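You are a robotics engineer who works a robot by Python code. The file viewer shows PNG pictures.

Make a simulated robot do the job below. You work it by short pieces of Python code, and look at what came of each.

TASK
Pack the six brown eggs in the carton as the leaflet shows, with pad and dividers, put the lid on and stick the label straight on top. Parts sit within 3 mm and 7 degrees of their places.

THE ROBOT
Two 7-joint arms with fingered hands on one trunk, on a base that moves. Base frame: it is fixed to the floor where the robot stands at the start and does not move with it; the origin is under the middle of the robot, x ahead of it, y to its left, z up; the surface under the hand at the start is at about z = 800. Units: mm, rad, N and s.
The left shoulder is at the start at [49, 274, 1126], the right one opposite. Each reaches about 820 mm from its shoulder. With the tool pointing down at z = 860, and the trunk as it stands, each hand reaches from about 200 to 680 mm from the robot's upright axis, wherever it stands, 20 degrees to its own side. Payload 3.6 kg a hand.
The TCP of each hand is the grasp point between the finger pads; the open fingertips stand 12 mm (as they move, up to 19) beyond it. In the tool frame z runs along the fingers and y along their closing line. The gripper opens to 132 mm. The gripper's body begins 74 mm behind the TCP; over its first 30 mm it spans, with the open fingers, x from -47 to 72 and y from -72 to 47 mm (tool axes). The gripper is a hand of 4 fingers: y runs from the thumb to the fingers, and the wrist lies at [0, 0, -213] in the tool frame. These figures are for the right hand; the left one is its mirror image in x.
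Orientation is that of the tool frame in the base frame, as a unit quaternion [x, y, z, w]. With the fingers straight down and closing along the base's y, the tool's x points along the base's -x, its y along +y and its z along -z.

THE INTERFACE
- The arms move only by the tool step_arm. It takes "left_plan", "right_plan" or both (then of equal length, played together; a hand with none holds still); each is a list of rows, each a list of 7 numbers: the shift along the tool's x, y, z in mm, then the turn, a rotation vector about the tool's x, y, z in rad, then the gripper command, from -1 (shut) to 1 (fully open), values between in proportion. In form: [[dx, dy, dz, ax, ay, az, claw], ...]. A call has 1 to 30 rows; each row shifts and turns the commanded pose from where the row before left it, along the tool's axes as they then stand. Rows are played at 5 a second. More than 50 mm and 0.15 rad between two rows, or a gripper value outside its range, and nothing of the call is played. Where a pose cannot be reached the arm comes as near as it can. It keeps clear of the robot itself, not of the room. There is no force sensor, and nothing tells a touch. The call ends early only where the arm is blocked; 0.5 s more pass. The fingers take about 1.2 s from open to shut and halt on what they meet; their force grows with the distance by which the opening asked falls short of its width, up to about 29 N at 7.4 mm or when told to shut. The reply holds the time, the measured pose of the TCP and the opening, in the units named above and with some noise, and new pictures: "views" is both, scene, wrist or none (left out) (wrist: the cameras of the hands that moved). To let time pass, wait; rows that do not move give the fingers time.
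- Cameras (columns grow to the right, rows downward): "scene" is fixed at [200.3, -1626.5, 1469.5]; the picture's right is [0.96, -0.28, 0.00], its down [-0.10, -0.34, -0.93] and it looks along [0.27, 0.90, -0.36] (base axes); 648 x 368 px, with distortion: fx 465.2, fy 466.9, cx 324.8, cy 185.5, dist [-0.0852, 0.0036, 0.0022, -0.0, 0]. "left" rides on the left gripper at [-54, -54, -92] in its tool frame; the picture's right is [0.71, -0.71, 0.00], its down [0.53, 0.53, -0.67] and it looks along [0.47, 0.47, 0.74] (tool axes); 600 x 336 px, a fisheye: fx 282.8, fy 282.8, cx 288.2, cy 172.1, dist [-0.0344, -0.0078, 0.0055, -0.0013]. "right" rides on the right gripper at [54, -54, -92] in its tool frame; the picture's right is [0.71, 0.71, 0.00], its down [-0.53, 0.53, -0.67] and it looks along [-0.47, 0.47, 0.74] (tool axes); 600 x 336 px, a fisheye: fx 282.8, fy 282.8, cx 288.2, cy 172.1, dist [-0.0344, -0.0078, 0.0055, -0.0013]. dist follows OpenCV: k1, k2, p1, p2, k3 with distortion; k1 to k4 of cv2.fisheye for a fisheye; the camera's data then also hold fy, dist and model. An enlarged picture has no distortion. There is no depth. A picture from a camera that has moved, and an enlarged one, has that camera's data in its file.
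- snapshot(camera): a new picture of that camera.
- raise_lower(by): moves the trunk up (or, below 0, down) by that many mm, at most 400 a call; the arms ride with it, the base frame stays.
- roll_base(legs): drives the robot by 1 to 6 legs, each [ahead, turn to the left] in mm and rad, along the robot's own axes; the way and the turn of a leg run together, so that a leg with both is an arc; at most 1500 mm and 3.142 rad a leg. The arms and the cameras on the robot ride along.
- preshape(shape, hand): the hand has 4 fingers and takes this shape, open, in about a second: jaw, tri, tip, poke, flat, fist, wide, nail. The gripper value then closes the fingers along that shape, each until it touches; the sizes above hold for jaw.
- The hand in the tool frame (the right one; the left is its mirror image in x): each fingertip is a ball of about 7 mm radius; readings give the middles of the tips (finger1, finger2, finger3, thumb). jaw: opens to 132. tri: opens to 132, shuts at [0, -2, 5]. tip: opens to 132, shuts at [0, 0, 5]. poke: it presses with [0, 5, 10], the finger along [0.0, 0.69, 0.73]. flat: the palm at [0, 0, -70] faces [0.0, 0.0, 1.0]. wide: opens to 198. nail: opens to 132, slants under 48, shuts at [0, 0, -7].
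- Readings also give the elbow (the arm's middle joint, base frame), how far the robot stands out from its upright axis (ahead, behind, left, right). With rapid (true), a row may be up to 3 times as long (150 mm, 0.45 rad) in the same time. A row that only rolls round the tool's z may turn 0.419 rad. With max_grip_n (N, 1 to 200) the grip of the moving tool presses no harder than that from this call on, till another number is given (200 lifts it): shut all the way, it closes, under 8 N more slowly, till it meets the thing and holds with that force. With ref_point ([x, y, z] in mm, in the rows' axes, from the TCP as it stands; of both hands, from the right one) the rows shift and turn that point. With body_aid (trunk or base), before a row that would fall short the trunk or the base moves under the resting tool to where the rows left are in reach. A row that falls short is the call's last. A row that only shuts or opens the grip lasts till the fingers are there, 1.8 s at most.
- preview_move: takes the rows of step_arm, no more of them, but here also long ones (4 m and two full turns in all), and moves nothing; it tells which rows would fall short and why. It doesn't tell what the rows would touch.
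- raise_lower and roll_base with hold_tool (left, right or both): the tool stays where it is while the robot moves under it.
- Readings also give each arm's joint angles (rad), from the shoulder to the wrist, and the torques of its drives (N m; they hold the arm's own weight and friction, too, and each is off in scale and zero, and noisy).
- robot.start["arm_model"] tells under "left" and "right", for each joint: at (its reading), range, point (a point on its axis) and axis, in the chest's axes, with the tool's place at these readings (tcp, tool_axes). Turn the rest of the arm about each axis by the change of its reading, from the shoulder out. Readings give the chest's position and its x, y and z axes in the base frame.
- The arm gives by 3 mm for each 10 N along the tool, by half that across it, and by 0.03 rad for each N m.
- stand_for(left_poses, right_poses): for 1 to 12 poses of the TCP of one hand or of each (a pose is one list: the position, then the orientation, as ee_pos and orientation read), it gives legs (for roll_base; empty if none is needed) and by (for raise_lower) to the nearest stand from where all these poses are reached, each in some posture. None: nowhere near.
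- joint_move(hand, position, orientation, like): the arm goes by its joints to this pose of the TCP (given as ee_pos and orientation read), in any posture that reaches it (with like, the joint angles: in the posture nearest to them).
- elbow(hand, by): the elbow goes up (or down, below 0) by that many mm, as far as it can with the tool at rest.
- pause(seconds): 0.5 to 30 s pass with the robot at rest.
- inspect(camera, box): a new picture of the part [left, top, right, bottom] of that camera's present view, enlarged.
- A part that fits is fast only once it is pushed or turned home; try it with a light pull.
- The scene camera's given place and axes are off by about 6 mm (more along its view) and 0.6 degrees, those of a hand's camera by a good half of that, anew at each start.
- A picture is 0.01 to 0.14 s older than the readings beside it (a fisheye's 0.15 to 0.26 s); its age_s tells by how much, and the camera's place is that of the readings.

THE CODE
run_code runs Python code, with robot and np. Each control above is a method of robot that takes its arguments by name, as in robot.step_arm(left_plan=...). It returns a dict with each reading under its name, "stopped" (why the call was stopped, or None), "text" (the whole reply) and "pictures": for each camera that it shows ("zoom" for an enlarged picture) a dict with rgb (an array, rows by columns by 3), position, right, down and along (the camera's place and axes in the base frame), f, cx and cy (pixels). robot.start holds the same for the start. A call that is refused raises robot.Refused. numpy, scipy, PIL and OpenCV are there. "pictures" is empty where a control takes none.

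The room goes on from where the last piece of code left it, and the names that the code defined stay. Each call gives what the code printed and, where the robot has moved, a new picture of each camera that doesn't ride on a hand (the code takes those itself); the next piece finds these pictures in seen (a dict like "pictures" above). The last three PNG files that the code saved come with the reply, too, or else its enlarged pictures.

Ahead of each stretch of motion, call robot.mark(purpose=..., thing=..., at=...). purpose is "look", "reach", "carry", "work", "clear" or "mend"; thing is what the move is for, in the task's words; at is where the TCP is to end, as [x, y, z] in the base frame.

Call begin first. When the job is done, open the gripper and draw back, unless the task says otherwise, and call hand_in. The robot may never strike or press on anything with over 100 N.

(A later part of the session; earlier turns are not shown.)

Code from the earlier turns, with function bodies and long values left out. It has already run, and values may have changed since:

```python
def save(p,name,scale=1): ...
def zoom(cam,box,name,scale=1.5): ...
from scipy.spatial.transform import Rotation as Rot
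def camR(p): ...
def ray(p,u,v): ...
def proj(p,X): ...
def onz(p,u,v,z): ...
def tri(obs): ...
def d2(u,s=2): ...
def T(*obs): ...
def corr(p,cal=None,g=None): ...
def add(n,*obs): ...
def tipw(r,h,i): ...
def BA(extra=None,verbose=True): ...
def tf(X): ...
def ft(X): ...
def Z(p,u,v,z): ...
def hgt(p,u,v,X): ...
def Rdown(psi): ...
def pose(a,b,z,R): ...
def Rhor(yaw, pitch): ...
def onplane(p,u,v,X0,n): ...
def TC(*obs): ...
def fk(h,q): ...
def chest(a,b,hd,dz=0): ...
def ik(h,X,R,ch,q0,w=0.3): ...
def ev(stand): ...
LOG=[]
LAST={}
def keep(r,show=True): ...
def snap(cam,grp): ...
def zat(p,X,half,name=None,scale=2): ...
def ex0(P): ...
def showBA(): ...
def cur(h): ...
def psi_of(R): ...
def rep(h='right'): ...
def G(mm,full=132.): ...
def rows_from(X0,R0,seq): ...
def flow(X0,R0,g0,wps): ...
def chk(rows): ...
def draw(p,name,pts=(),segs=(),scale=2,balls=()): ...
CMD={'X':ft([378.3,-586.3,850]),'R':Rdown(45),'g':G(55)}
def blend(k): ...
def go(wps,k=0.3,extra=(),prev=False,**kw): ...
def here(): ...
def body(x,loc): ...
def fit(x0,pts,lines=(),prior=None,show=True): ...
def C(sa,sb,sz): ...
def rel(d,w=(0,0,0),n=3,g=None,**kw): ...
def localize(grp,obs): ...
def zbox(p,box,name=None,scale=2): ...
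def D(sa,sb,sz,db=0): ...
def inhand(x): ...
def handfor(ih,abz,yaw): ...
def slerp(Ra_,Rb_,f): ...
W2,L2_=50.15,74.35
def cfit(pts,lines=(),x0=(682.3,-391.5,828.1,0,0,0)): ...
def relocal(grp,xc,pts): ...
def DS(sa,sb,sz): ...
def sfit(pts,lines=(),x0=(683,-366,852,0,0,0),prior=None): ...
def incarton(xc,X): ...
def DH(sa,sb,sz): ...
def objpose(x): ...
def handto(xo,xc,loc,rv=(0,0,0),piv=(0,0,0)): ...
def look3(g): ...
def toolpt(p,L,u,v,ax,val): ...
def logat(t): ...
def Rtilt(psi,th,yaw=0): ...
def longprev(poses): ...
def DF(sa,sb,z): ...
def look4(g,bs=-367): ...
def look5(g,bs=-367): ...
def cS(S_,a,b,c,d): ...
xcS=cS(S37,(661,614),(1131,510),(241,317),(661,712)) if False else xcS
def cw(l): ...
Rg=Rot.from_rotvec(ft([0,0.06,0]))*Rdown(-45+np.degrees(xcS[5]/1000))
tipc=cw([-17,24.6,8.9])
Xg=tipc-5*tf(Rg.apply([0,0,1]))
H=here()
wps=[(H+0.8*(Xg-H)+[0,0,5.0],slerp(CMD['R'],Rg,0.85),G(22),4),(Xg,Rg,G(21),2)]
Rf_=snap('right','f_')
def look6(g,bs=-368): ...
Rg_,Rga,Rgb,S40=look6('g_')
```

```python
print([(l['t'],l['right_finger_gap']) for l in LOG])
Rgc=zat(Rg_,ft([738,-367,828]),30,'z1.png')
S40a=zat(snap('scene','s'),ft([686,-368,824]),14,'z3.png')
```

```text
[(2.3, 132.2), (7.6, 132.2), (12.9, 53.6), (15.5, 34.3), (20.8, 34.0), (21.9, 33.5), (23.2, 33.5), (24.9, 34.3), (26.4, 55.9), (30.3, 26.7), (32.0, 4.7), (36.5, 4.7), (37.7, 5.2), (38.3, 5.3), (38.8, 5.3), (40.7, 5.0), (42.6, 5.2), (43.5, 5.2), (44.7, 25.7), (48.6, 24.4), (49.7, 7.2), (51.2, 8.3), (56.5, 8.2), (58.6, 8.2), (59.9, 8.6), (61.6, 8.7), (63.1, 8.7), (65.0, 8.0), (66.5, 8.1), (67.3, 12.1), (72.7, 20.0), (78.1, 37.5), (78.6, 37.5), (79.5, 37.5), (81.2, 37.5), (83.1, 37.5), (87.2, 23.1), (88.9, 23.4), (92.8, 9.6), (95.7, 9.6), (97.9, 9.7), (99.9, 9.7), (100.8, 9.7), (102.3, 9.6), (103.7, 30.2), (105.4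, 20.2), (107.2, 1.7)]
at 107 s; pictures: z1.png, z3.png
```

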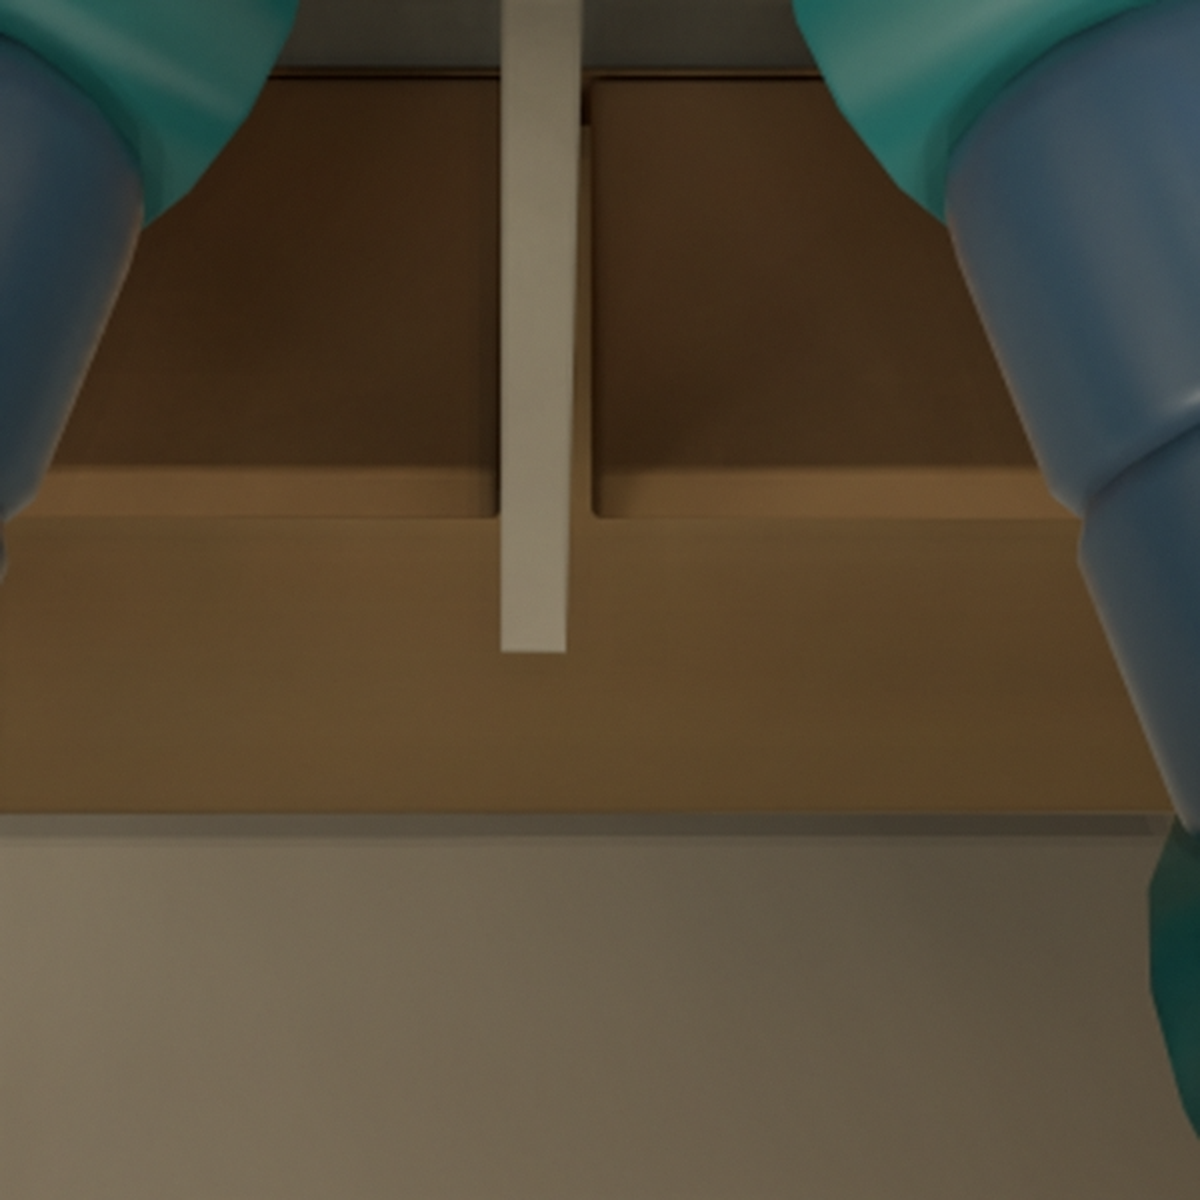

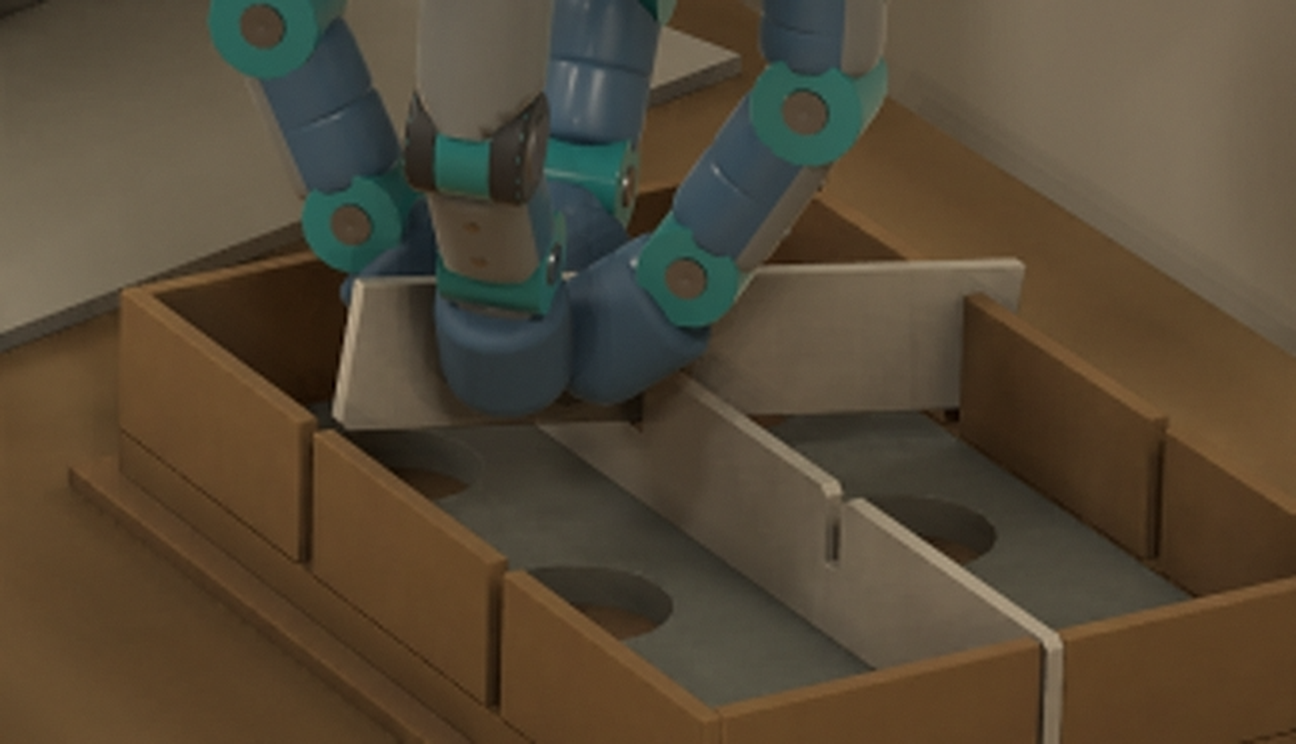

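```python
cp=[(Rgb,503,653,[-W2+3,24.25-1.7,0]),(Rgb,624,655,[-W2+3,24.25+1.7,0]),(Rgb,515,335,[-W2,24.25-1.7,-19.8]),(Rgb,620,336,[-W2,24.25+1.7,-19.8]),
    (Rgb,505,555,[-W2,24.25-1.7,0]),(Rgb,625,557,[-W2,24.25+1.7,0]),
    (Rgc,500,518,[W2,24.25-1.7,0]),(Rgc,592,518,[W2,24.25+1.7,0]),(Rgc,593,79,[W2-3,24.25+1.7,-19.8])]
relocal('g_',xcS,cp)
sp=[(Rgb,536,1117,DF(-1,-1,0)),(Rgb,632,1117,DF(-1,1,0)),(Rgb,548,717,DF(-1,-1,19.1)),(Rgb,634,718,DF(-1,1,19.1)),
    (Rgc,501,652,DF(1,-1,0)),(Rgc,566,653,DF(1,1,0)),
    (S40a,365,286,DF(-1,-1,0)),(S40a,345,426,DF(-1,-1,19.1)),(S40a,1025,266,DF(1,-1,0))]
xs=fit([694,-368,837,0,160,8],sp)
def showplate(xs):
    for l in ([-50.12,0,0],[-50.12,0,-19.1],[0,0,0],[0,0,-19.1],[50.12,0,0],[50.12,0,-19.1]): print(l,incarton(xcS,body(xs,l)))
showplate(xs)
print('tcp',incarton(xcS,cur('right')[0]),[incarton(xcS,tipw(LAST,'right',i)) for i in range(4)])
```

```text
loc [ 2.05  0.5   0.06 -0.06  3.3   8.88] [ 1.3  2.6 -0.6  1.8  0.5 -0.7  0.1 -1.  -0.4  0.2 -0.7 -0.6  1.2  0.2  0.2  0.3 -0.8 -2.2]
fit [ 693.09 -367.91  837.64    6.04  167.26   -3.9 ] 
 res [-0.6  0.6  1.   1.4 -0.5 -1.4  0.5 -1.2 -0.6  0.4  0.6  0.4  2.   2.5 -0.3  2.  -1.3  4.4] 
 sd [0.17 0.04 0.23 3.84 2.04 0.78]
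[-50.12, 0, 0] [-41.88  24.88  17.88]
[-50.12, 0, -19.1] [-45.06  25.03  -0.95]
[0, 0, 0] [ 7.53 24.29  9.54]
[0, 0, -19.1] [ 4.35 24.44 -9.29]
[50.12, 0, 0] [56.95 23.7   1.19]
[50.12, 0, -19.1] [ 53.77  23.85 -17.64]
tcp [-16.72  25.83  15.5 ] [array([-22.81,  31.9 ,  10.85]), array([-11.97,  31.36,   9.81]), array([-11.14,  20.25,  10.26]), array([-21.79,  21.49,   9.69])]
at 107 s; pictures: none, as the robot has not moved
```

```python
X1,R1_=handto(xs,xcS,[0.0,24.22,-8.2],rv=(0,165,1),piv=(0,0,-19.1)); print(X1-here(),tf((R1_*CMD['R'].inv()).as_rotvec())*1000)
robot.mark(purpose='mend',thing='short divider',at=list(map(float,ft(X1))))
H=here()
go([(H+(X1-H)*[0.2,0.9,1.0],slerp(CMD['R'],R1_,0.9),-1,2),(X1,R1_,-1,3)],k=0,extra=[-1])
def look7(g,bs=-368):
    P=snap('right',g); b=zat(P,ft([636,bs,828]),40,'z1.png'); c=zat(P,ft([738,bs+1,828]),30,'z2.png')
    s=zat(snap('scene','s'),ft([686,bs,824]),14,'z3.png'); return P,b,c,s
Rh_,Rhb,Rhc,S41=look7('h_')
```

```text
[-4.42 -0.42  1.04] [-5.6  -2.29 13.87]
dev [-0.15 -0.38  0.19] [-0.4 -4.  -6.3]
right tcp [ 664.27 -367.61  843.4 ] psi -44.60 zaxis [ -53.   -6. -999.] gap 1.3 q [1.164, 0.688, -0.99, 1.082, -1.843, 1.599, 2.909] el [ 416.62 -493.92 1070.  ] t 108.8
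at 109 s; pictures: scene, z1.png, z2.png, z3.png
```

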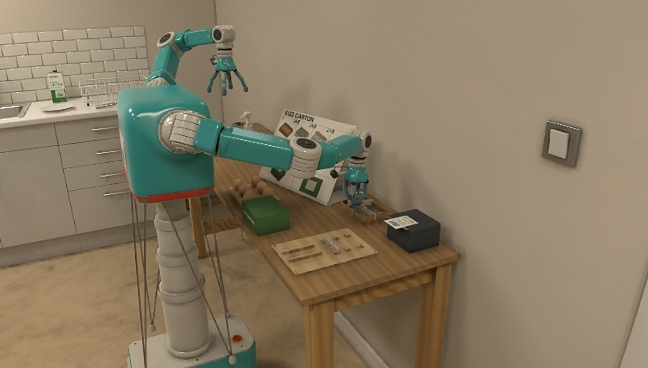

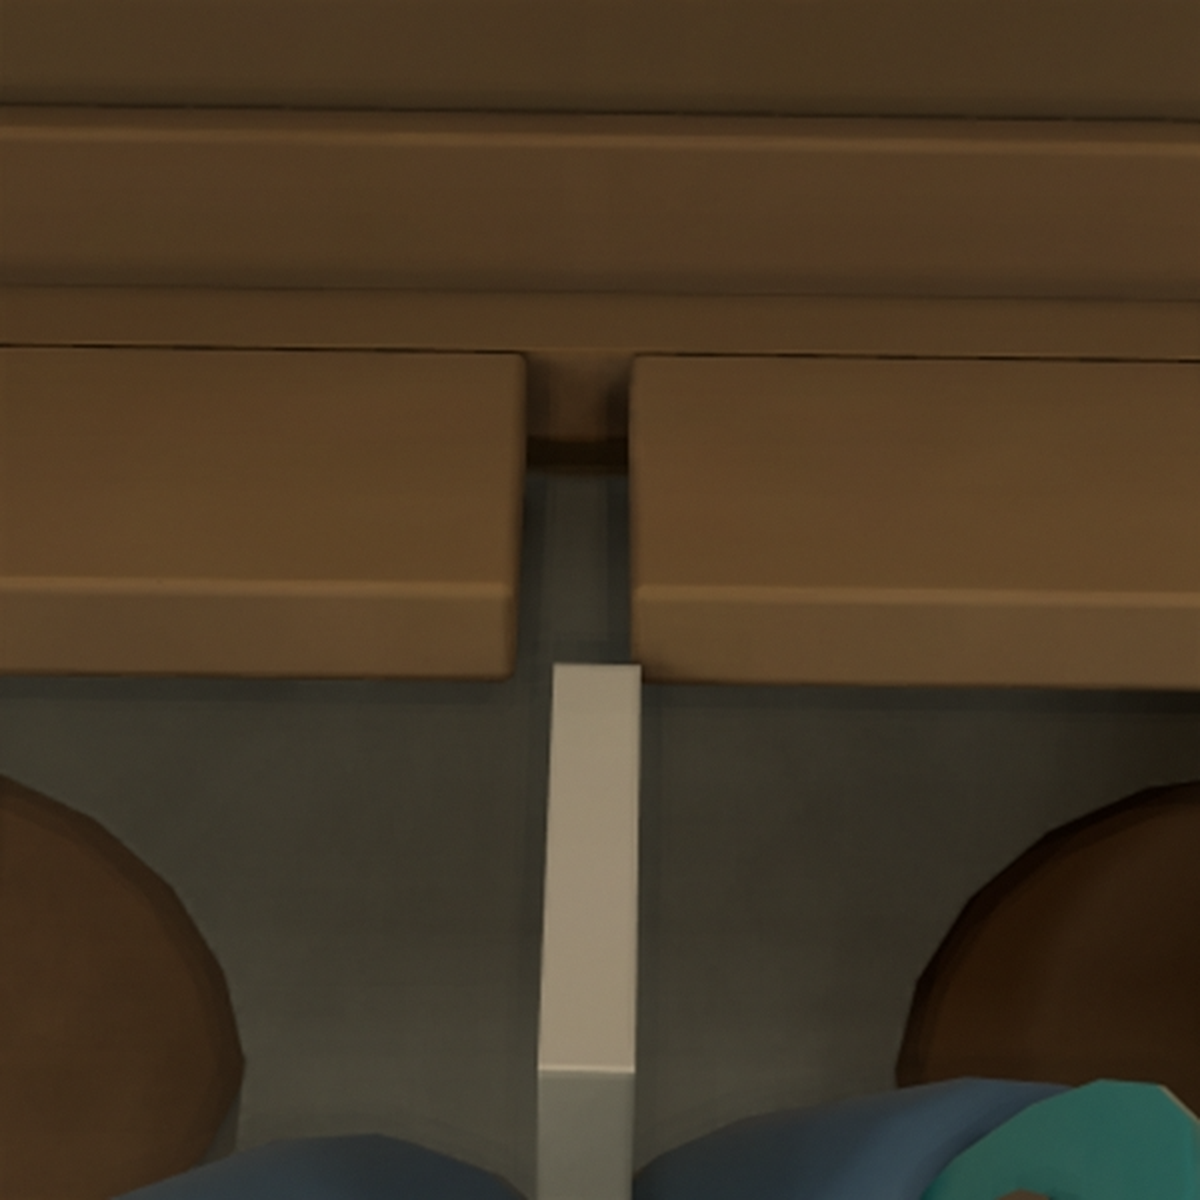

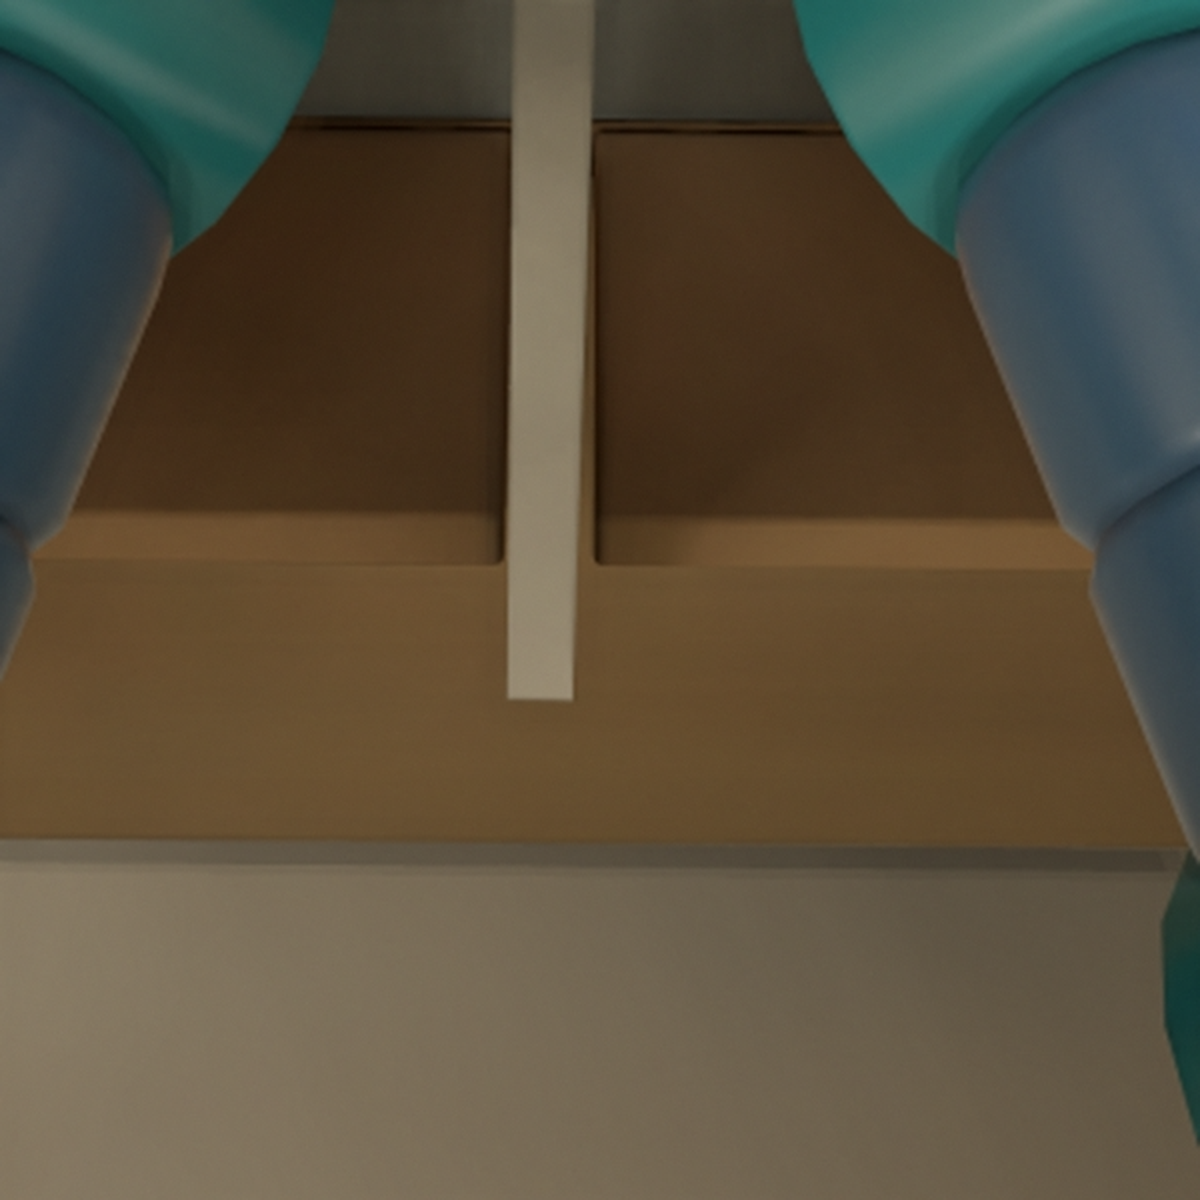

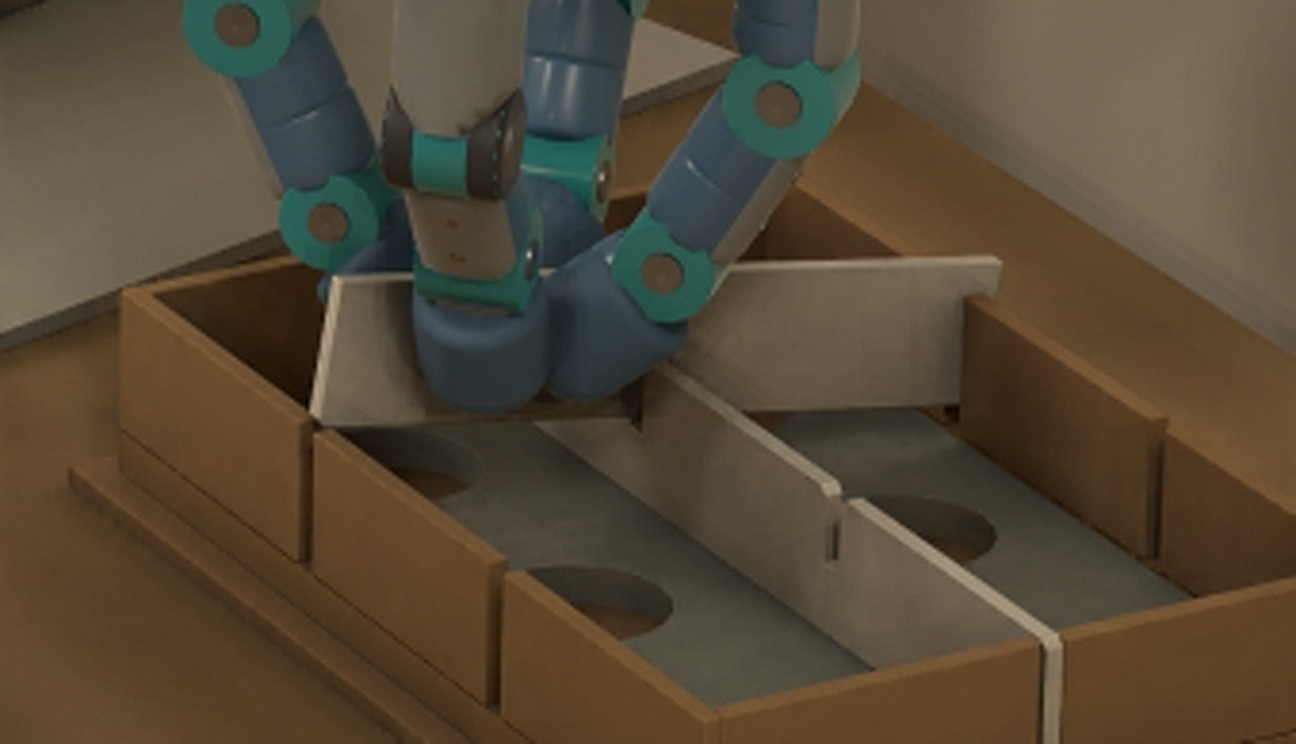

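```python
def fit7(g,b,c,s,P,prev):
    cp=[(b,*P['il'],[-W2+3,24.25-1.7,0]),(b,*P['ir'],[-W2+3,24.25+1.7,0]),(b,*P['bl'],[-W2,24.25-1.7,-19.8]),(b,*P['br'],[-W2,24.25+1.7,-19.8]),
        (b,*P['ol'],[-W2,24.25-1.7,0]),(b,*P['or'],[-W2,24.25+1.7,0]),
        (c,*P['fl'],[W2,24.25-1.7,0]),(c,*P['fr'],[W2,24.25+1.7,0]),(c,*P['fb'],[W2-3,24.25+1.7,-19.8])]
    relocal(g,xcS,cp)
    sp=[(b,*P['ptl'],DF(-1,-1,0)),(b,*P['ptr'],DF(-1,1,0)),(b,*P['pbl'],DF(-1,-1,19.1)),(b,*P['pbr'],DF(-1,1,19.1)),
        (c,*P['pfl'],DF(1,-1,0)),(c,*P['pfr'],DF(1,1,0))]+[(s,*P[k],l) for k,l in (('snt',DF(-1,-1,0)),('snb',DF(-1,-1,19.1)),('sft',DF(1,-1,0))) if k in P]
    x=fit(prev,sp); showplate(x); return x
xs=fit7('h_',Rhb,Rhc,S41,dict(il=(514,679),ir=(632,682),bl=(526,353),br=(630,354),ol=(516,586),**{'or':(634,588)},fl=(503,565),fr=(595,566),fb=(595,133),
   ptl=(538,1068),ptr=(635,1070),pbl=(554,664),pbr=(641,665),pfl=(508,698),pfr=(573,700),snt=(343,283),snb=(321,423),sft=(1001,264)),xs)
Rhd=zat(Rh_,ft([683,-460,824]),18,'z1.png')
```

```text
loc [ 2.19  0.12 -0.84 -0.21  5.88 10.35] [ 1.   2.8 -0.4  2.   0.3 -0.3 -0.3 -0.2 -0.2 -0.4 -0.5 -0.6  1.3  0.2 -0.6  0.1  0.2 -2.4]
fit [ 689.94 -367.89  839.56   10.46  160.44   -0.24] 
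 res [-0.8  0.5  1.   0.8 -0.4 -1.7  0.6 -1.1 -0.6  0.2  0.6 -0.1  2.5  0.7  1.6  0.3  0.6 -0.7] 
 sd [0.12 0.04 0.15 3.9  1.4  0.79]
[-50.12, 0, 0] [-45.09  24.73  19.47]
[-50.12, 0, -19.1] [-48.14  24.95   0.62]
[0, 0, 0] [ 4.38 24.34 11.46]
[0, 0, -19.1] [ 1.34 24.56 -7.39]
[50.12, 0, 0] [53.86 23.95  3.46]
[50.12, 0, -19.1] [ 50.81  24.17 -15.4 ]
at 109 s; pictures: z1.png
```

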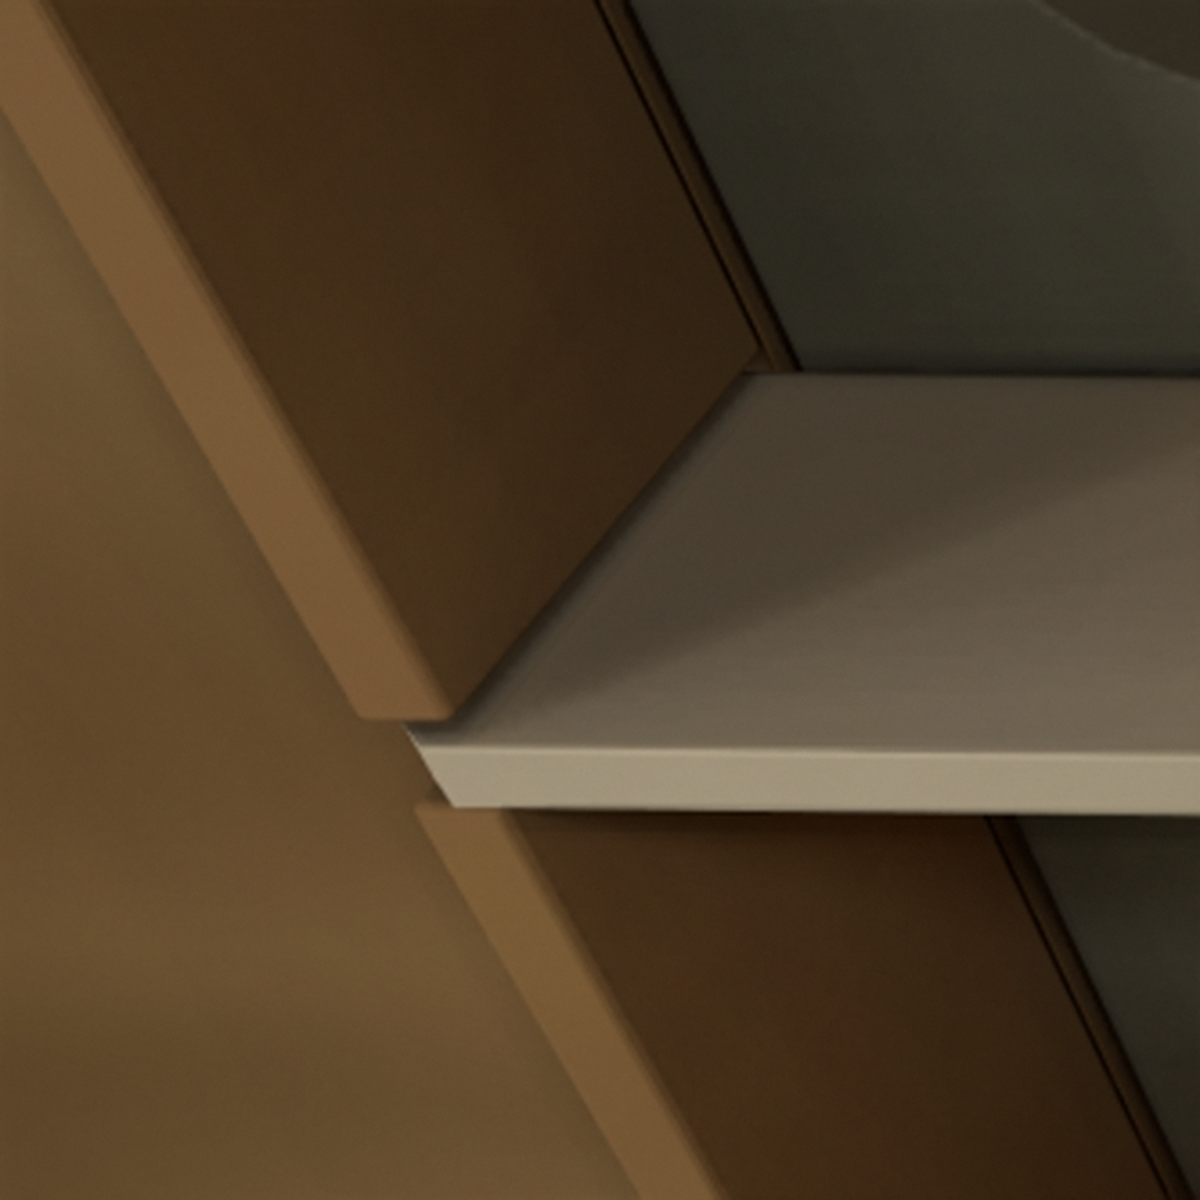

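```python
X1,R1_=handto(xs,xcS,[-0.05,24.15,-7.5],rv=(3,160,1.5),piv=(0,0,-19.1)); print(X1-here(),tf((R1_*CMD['R'].inv()).as_rotvec())*1000)
go([(X1,R1_,-1,3)],k=0,extra=[-1])
Ri_,Rib,Ric,S42=look7('i_')
```

```text
[-1.4  -0.5  -0.12] [-7.28 -0.48 10.82]
dev [-0.51  0.53 -1.19] [-1.8  1.  -8.6]
right tcp [ 662.52 -367.2   841.9 ] psi -44.13 zaxis [ -57.  -16. -998.] gap 0.9 q [1.166, 0.686, -0.995, 1.086, -1.845, 1.604, 2.906] el [ 416.62 -493.92 1070.  ] t 109.7
at 110 s; pictures: scene, z1.png, z2.png, z3.png
```

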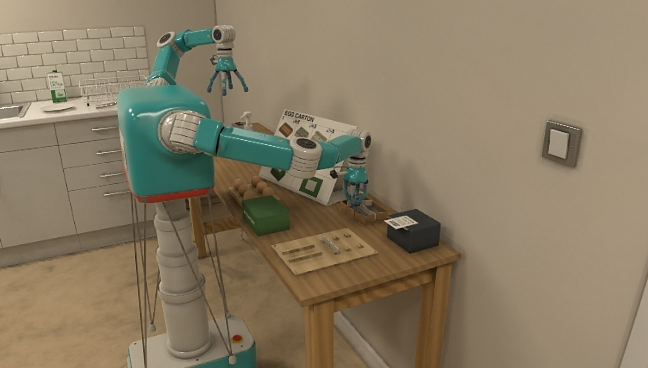

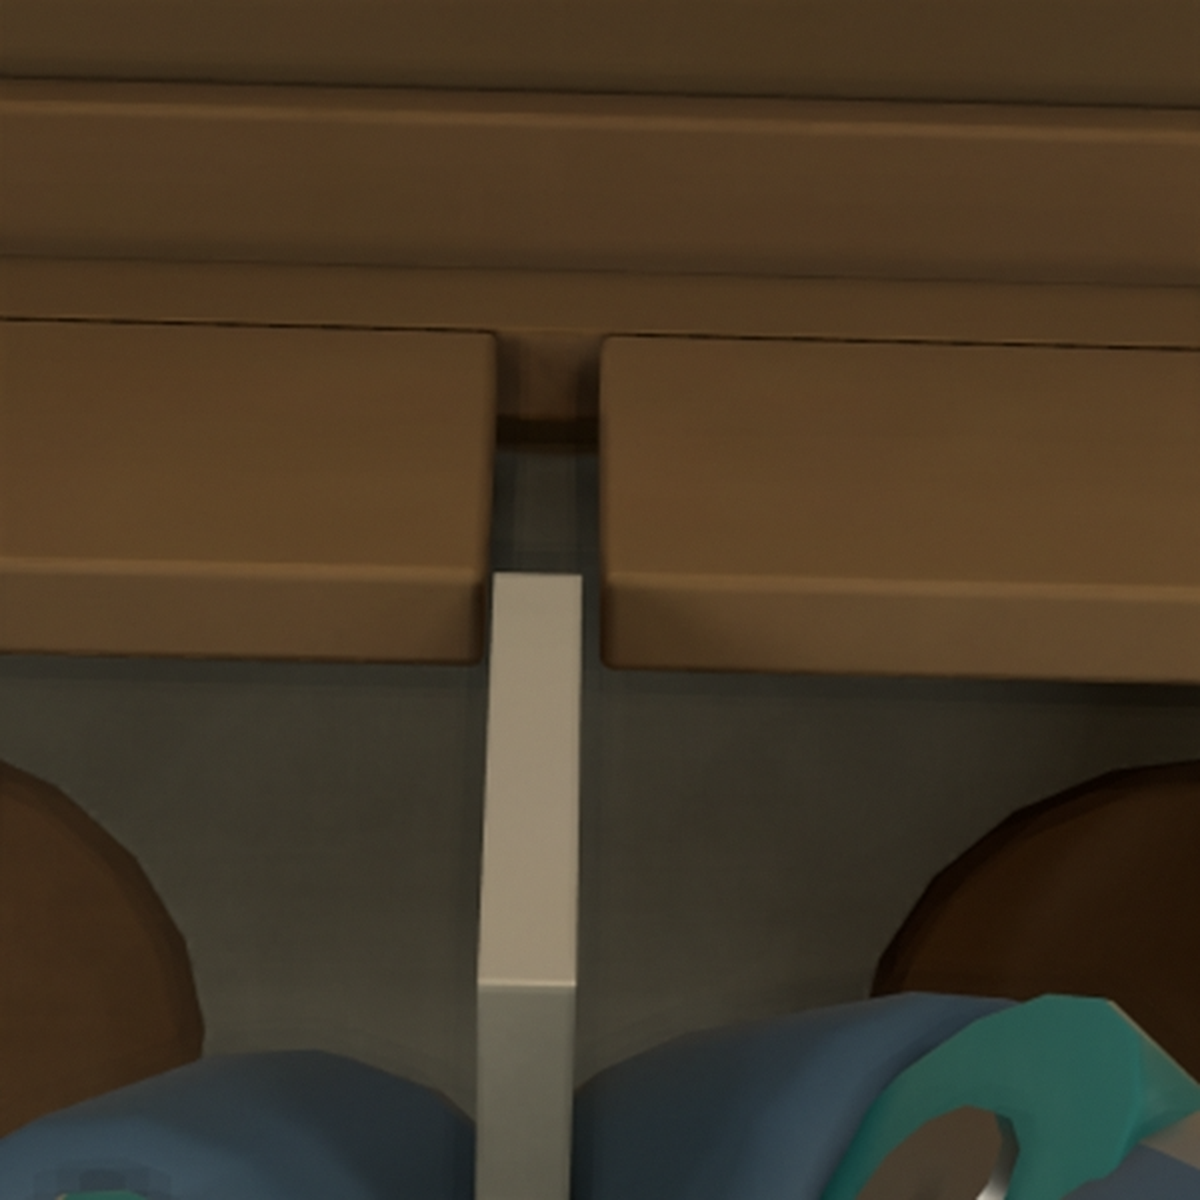

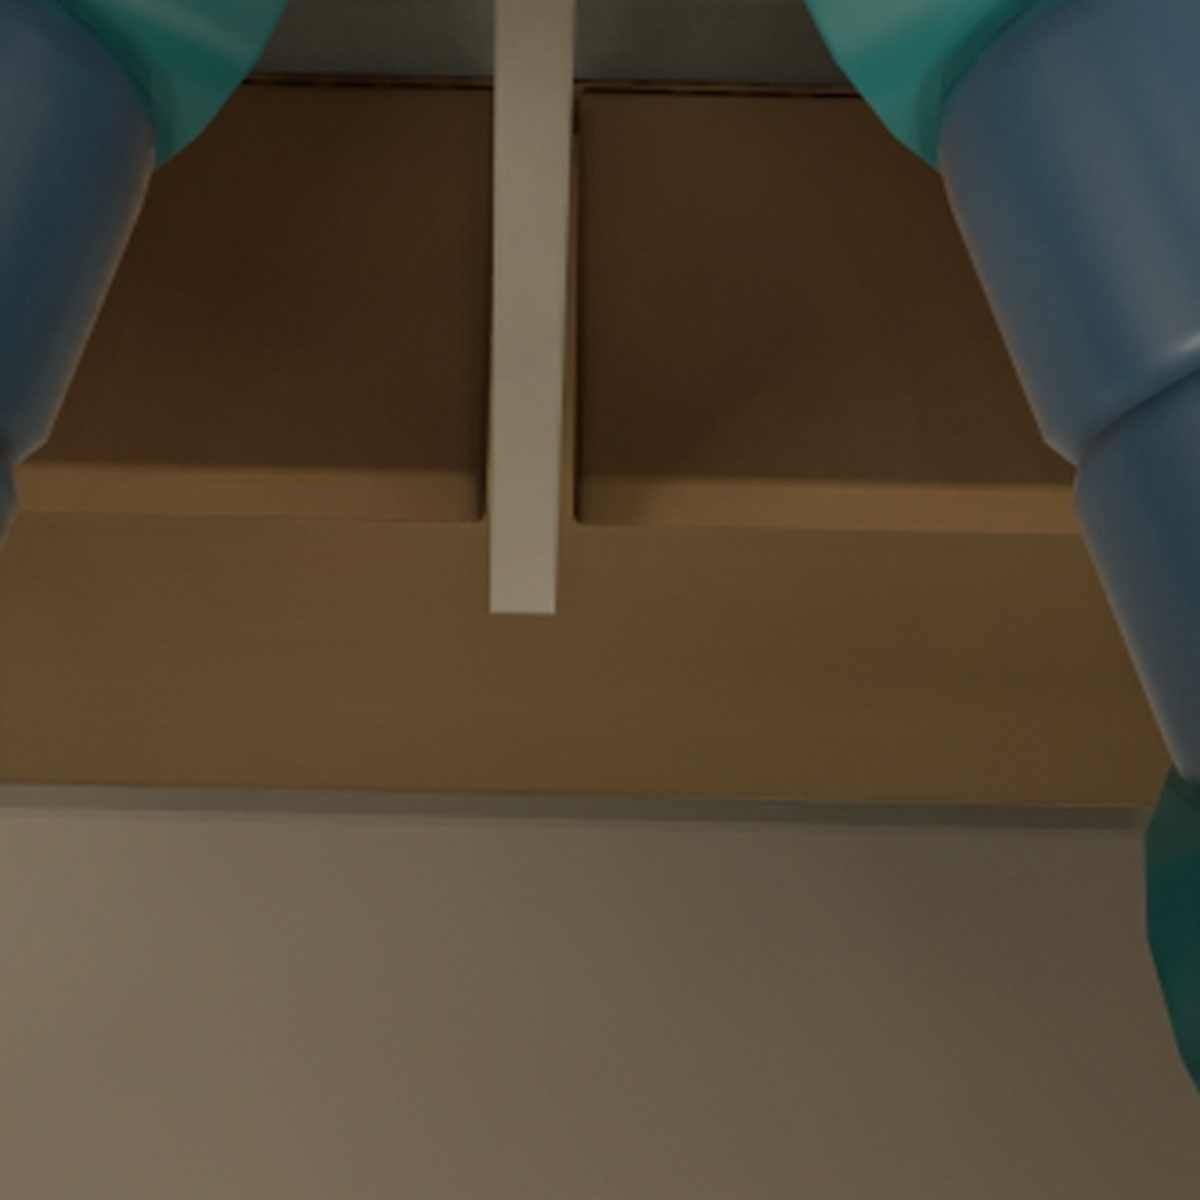

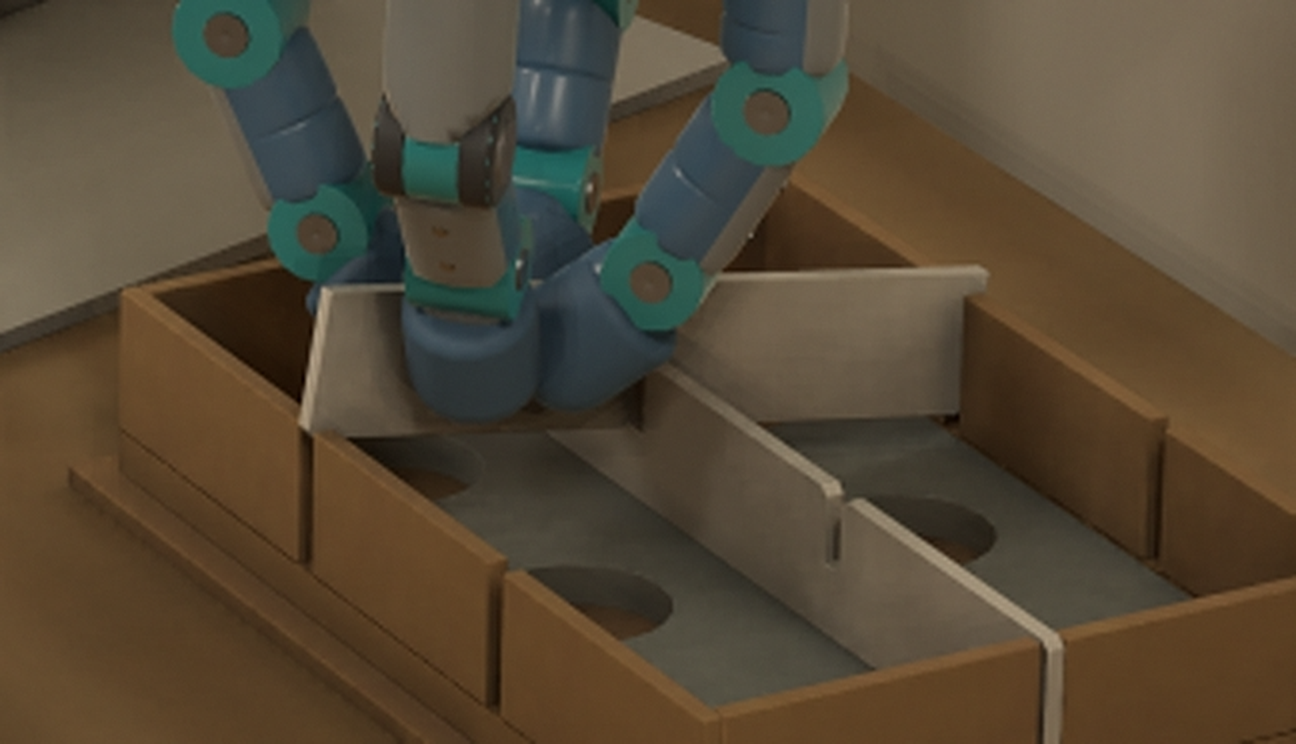

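```python
xs=fit7('i_',Rib,Ric,S42,dict(il=(481,663),ir=(602,667),bl=(497,332),br=(602,335),ol=(485,570),**{'or':(603,574)},fl=(483,521),fr=(576,523),fb=(579,93),
   ptl=(478,982),ptr=(576,984),pbl=(494,573),pbr=(582,575),pfl=(490,612),pfr=(555,614),snt=(331,294),snb=(311,432),sft=(989,274)),xs)
```

```text
loc [ 1.24  0.74  0.64  0.22  2.2  10.36] [ 1.4  2.9 -1.4  2.3  0.4 -1.4 -0.5 -1.6  0.   0.3 -0.3 -0.3  1.3  0.4 -1.4  0.3  0.6 -3.6]
fit [ 687.97 -368.18  838.98    0.52  159.76    8.26] 
 res [-0.8  0.1  0.9  0.3 -0.3 -0.4  0.6 -0.3 -0.7  0.   0.5 -0.2  3.1 -0.3  1.6  0.6  0.  -2.6] 
 sd [0.09 0.04 0.13 3.76 1.2  0.77]
[-50.12, 0, 0] [-47.07  24.07  18.85]
[-50.12, 0, -19.1] [-50.11  24.09  -0.01]
[0, 0, 0] [ 2.41 24.06 10.88]
[0, 0, -19.1] [-0.62 24.08 -7.98]
[50.12, 0, 0] [51.9  24.05  2.9 ]
[50.12, 0, -19.1] [ 48.86  24.08 -15.95]
at 110 s; pictures: none, as the robot has not moved
```

```python
X1,R1_=handto(xs,xcS,[0.15,24.2,-9.0],rv=(0,110,0),piv=(0,0,-19.1))
X2,R2_=handto(xs,xcS,[0.15,24.2,-17.8],rv=(0,15,0),piv=(0,0,-19.1)); print(X1-here(),X2-here())
robot.mark(purpose='carry',thing='short divider',at=list(map(float,ft(X2))))
go([(X1,R1_,-1,3),(X2,R2_,-1,6)],k=0,extra=[-1])
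Rj_,Rjb,Rjc,S43=look7('j_')
```

```text
[-0.34  0.13 -2.14] [ -2.31   0.12 -13.22]
dev [-0.2   0.56 -0.87] [-5.8  0.   0.1]
right tcp [ 660.51 -367.05  829.  ] psi -43.60 zaxis [  88.  -20. -996.] gap 0.8 q [1.084, 0.761, -0.977, 1.295, -1.95, 1.499, 3.012] el [ 399.37 -522.26 1060.8 ] t 112.2
at 112 s; pictures: scene, z1.png, z2.png, z3.png
```

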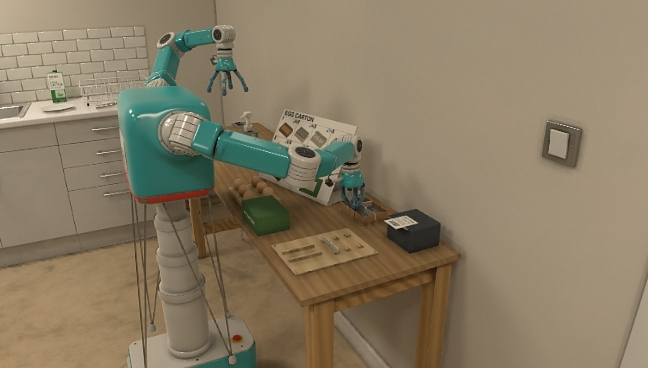

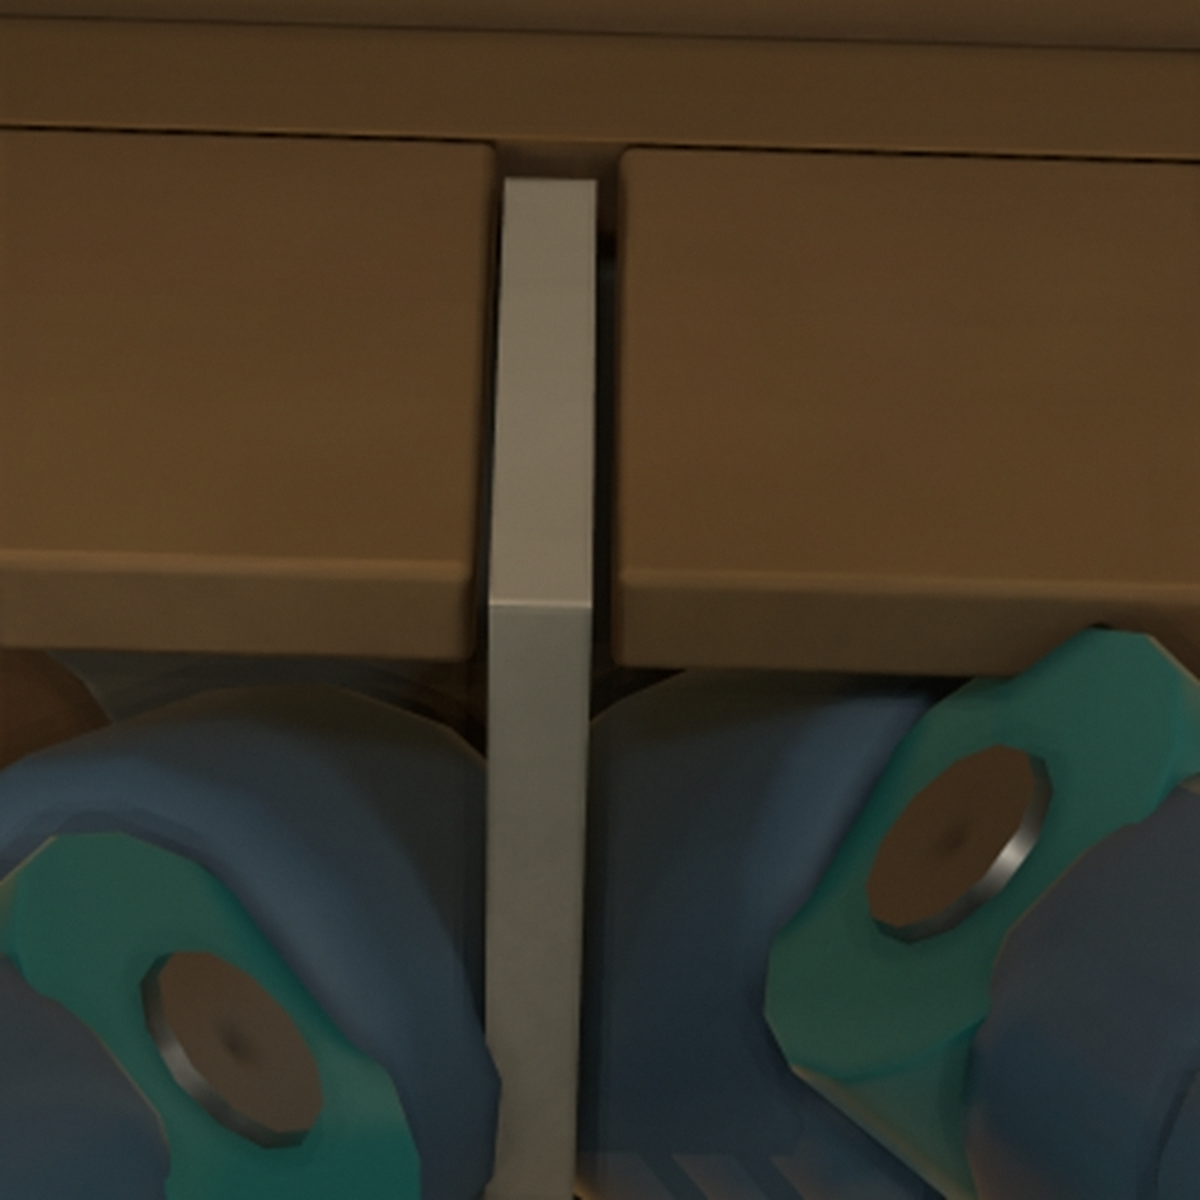

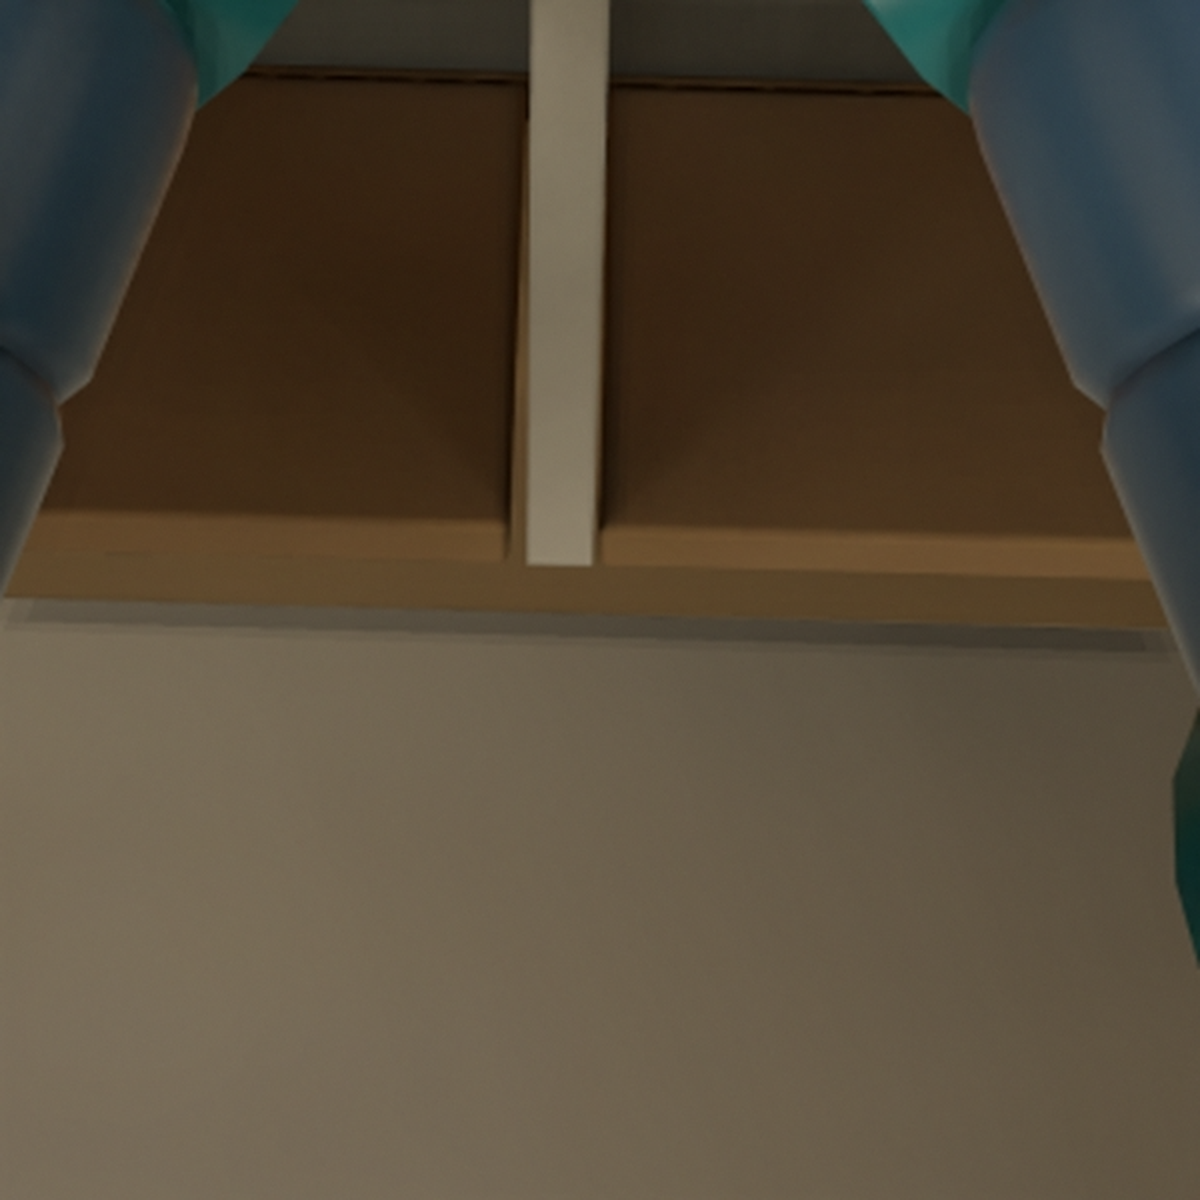

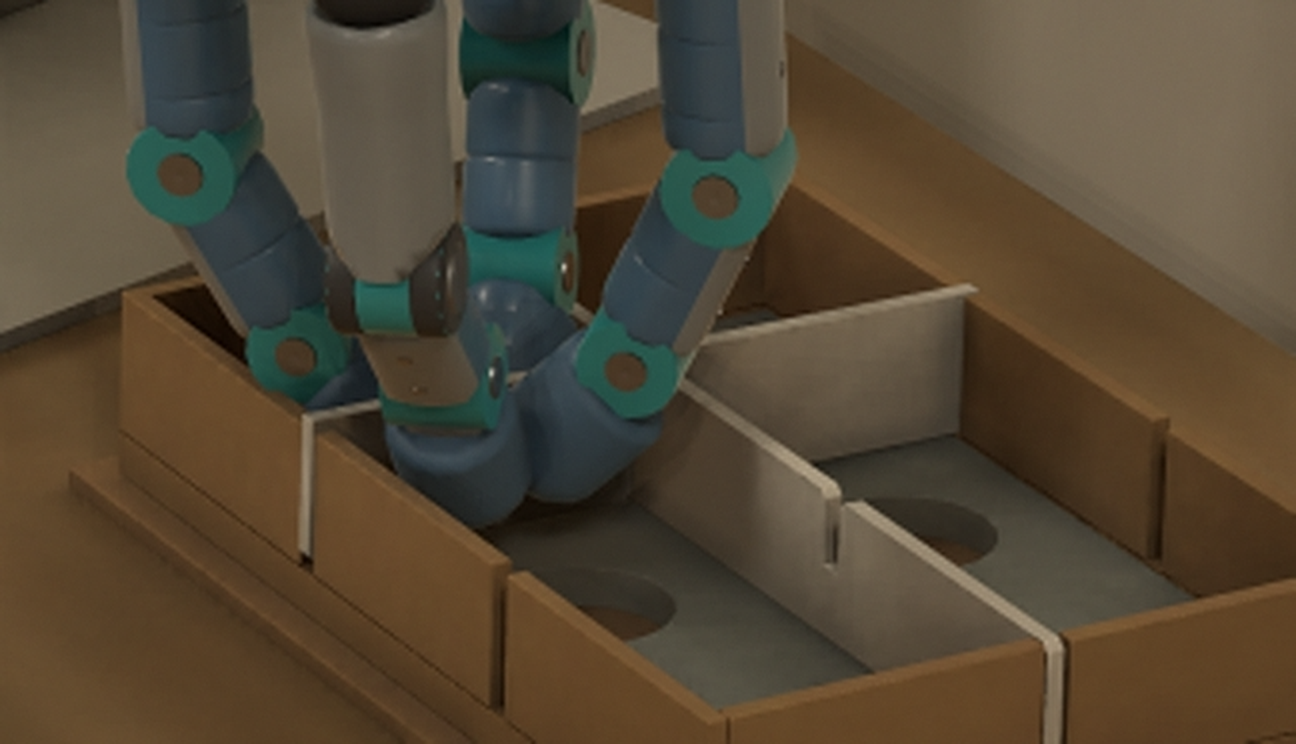

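```python
robot.mark(purpose='clear',thing='short divider',at=list(map(float,ft(here()+[0,0,6]))))
H=here(); R_=CMD['R']
go([(H+[0.2,0,1.5],R_,G(12),3),(H+[0.8,0,6],R_,G(25),3)],k=0.3,extra=[G(25)])
print(LAST['right_fingertips'])
Rk_,Rkb,Rkc,S44=look7('k_')
```

```text
dev [-0.6  -0.63  0.53] [-5.8  0.   0.1]
right tcp [ 660.91 -368.24  836.4 ] psi -43.60 zaxis [  88.  -20. -996.] gap 24.3 q [1.08, 0.757, -0.948, 1.3, -1.958, 1.525, 3.009] el [ 401.85 -522.59 1053.4 ] t 114.4
[[19.0, -0.2, 5.6], [0.0, 19.5, 5.8], [-19.2, -0.3, 4.9], [-0.4, -19.5, 4.8]]
at 114 s; pictures: scene, z1.png, z2.png, z3.png
```

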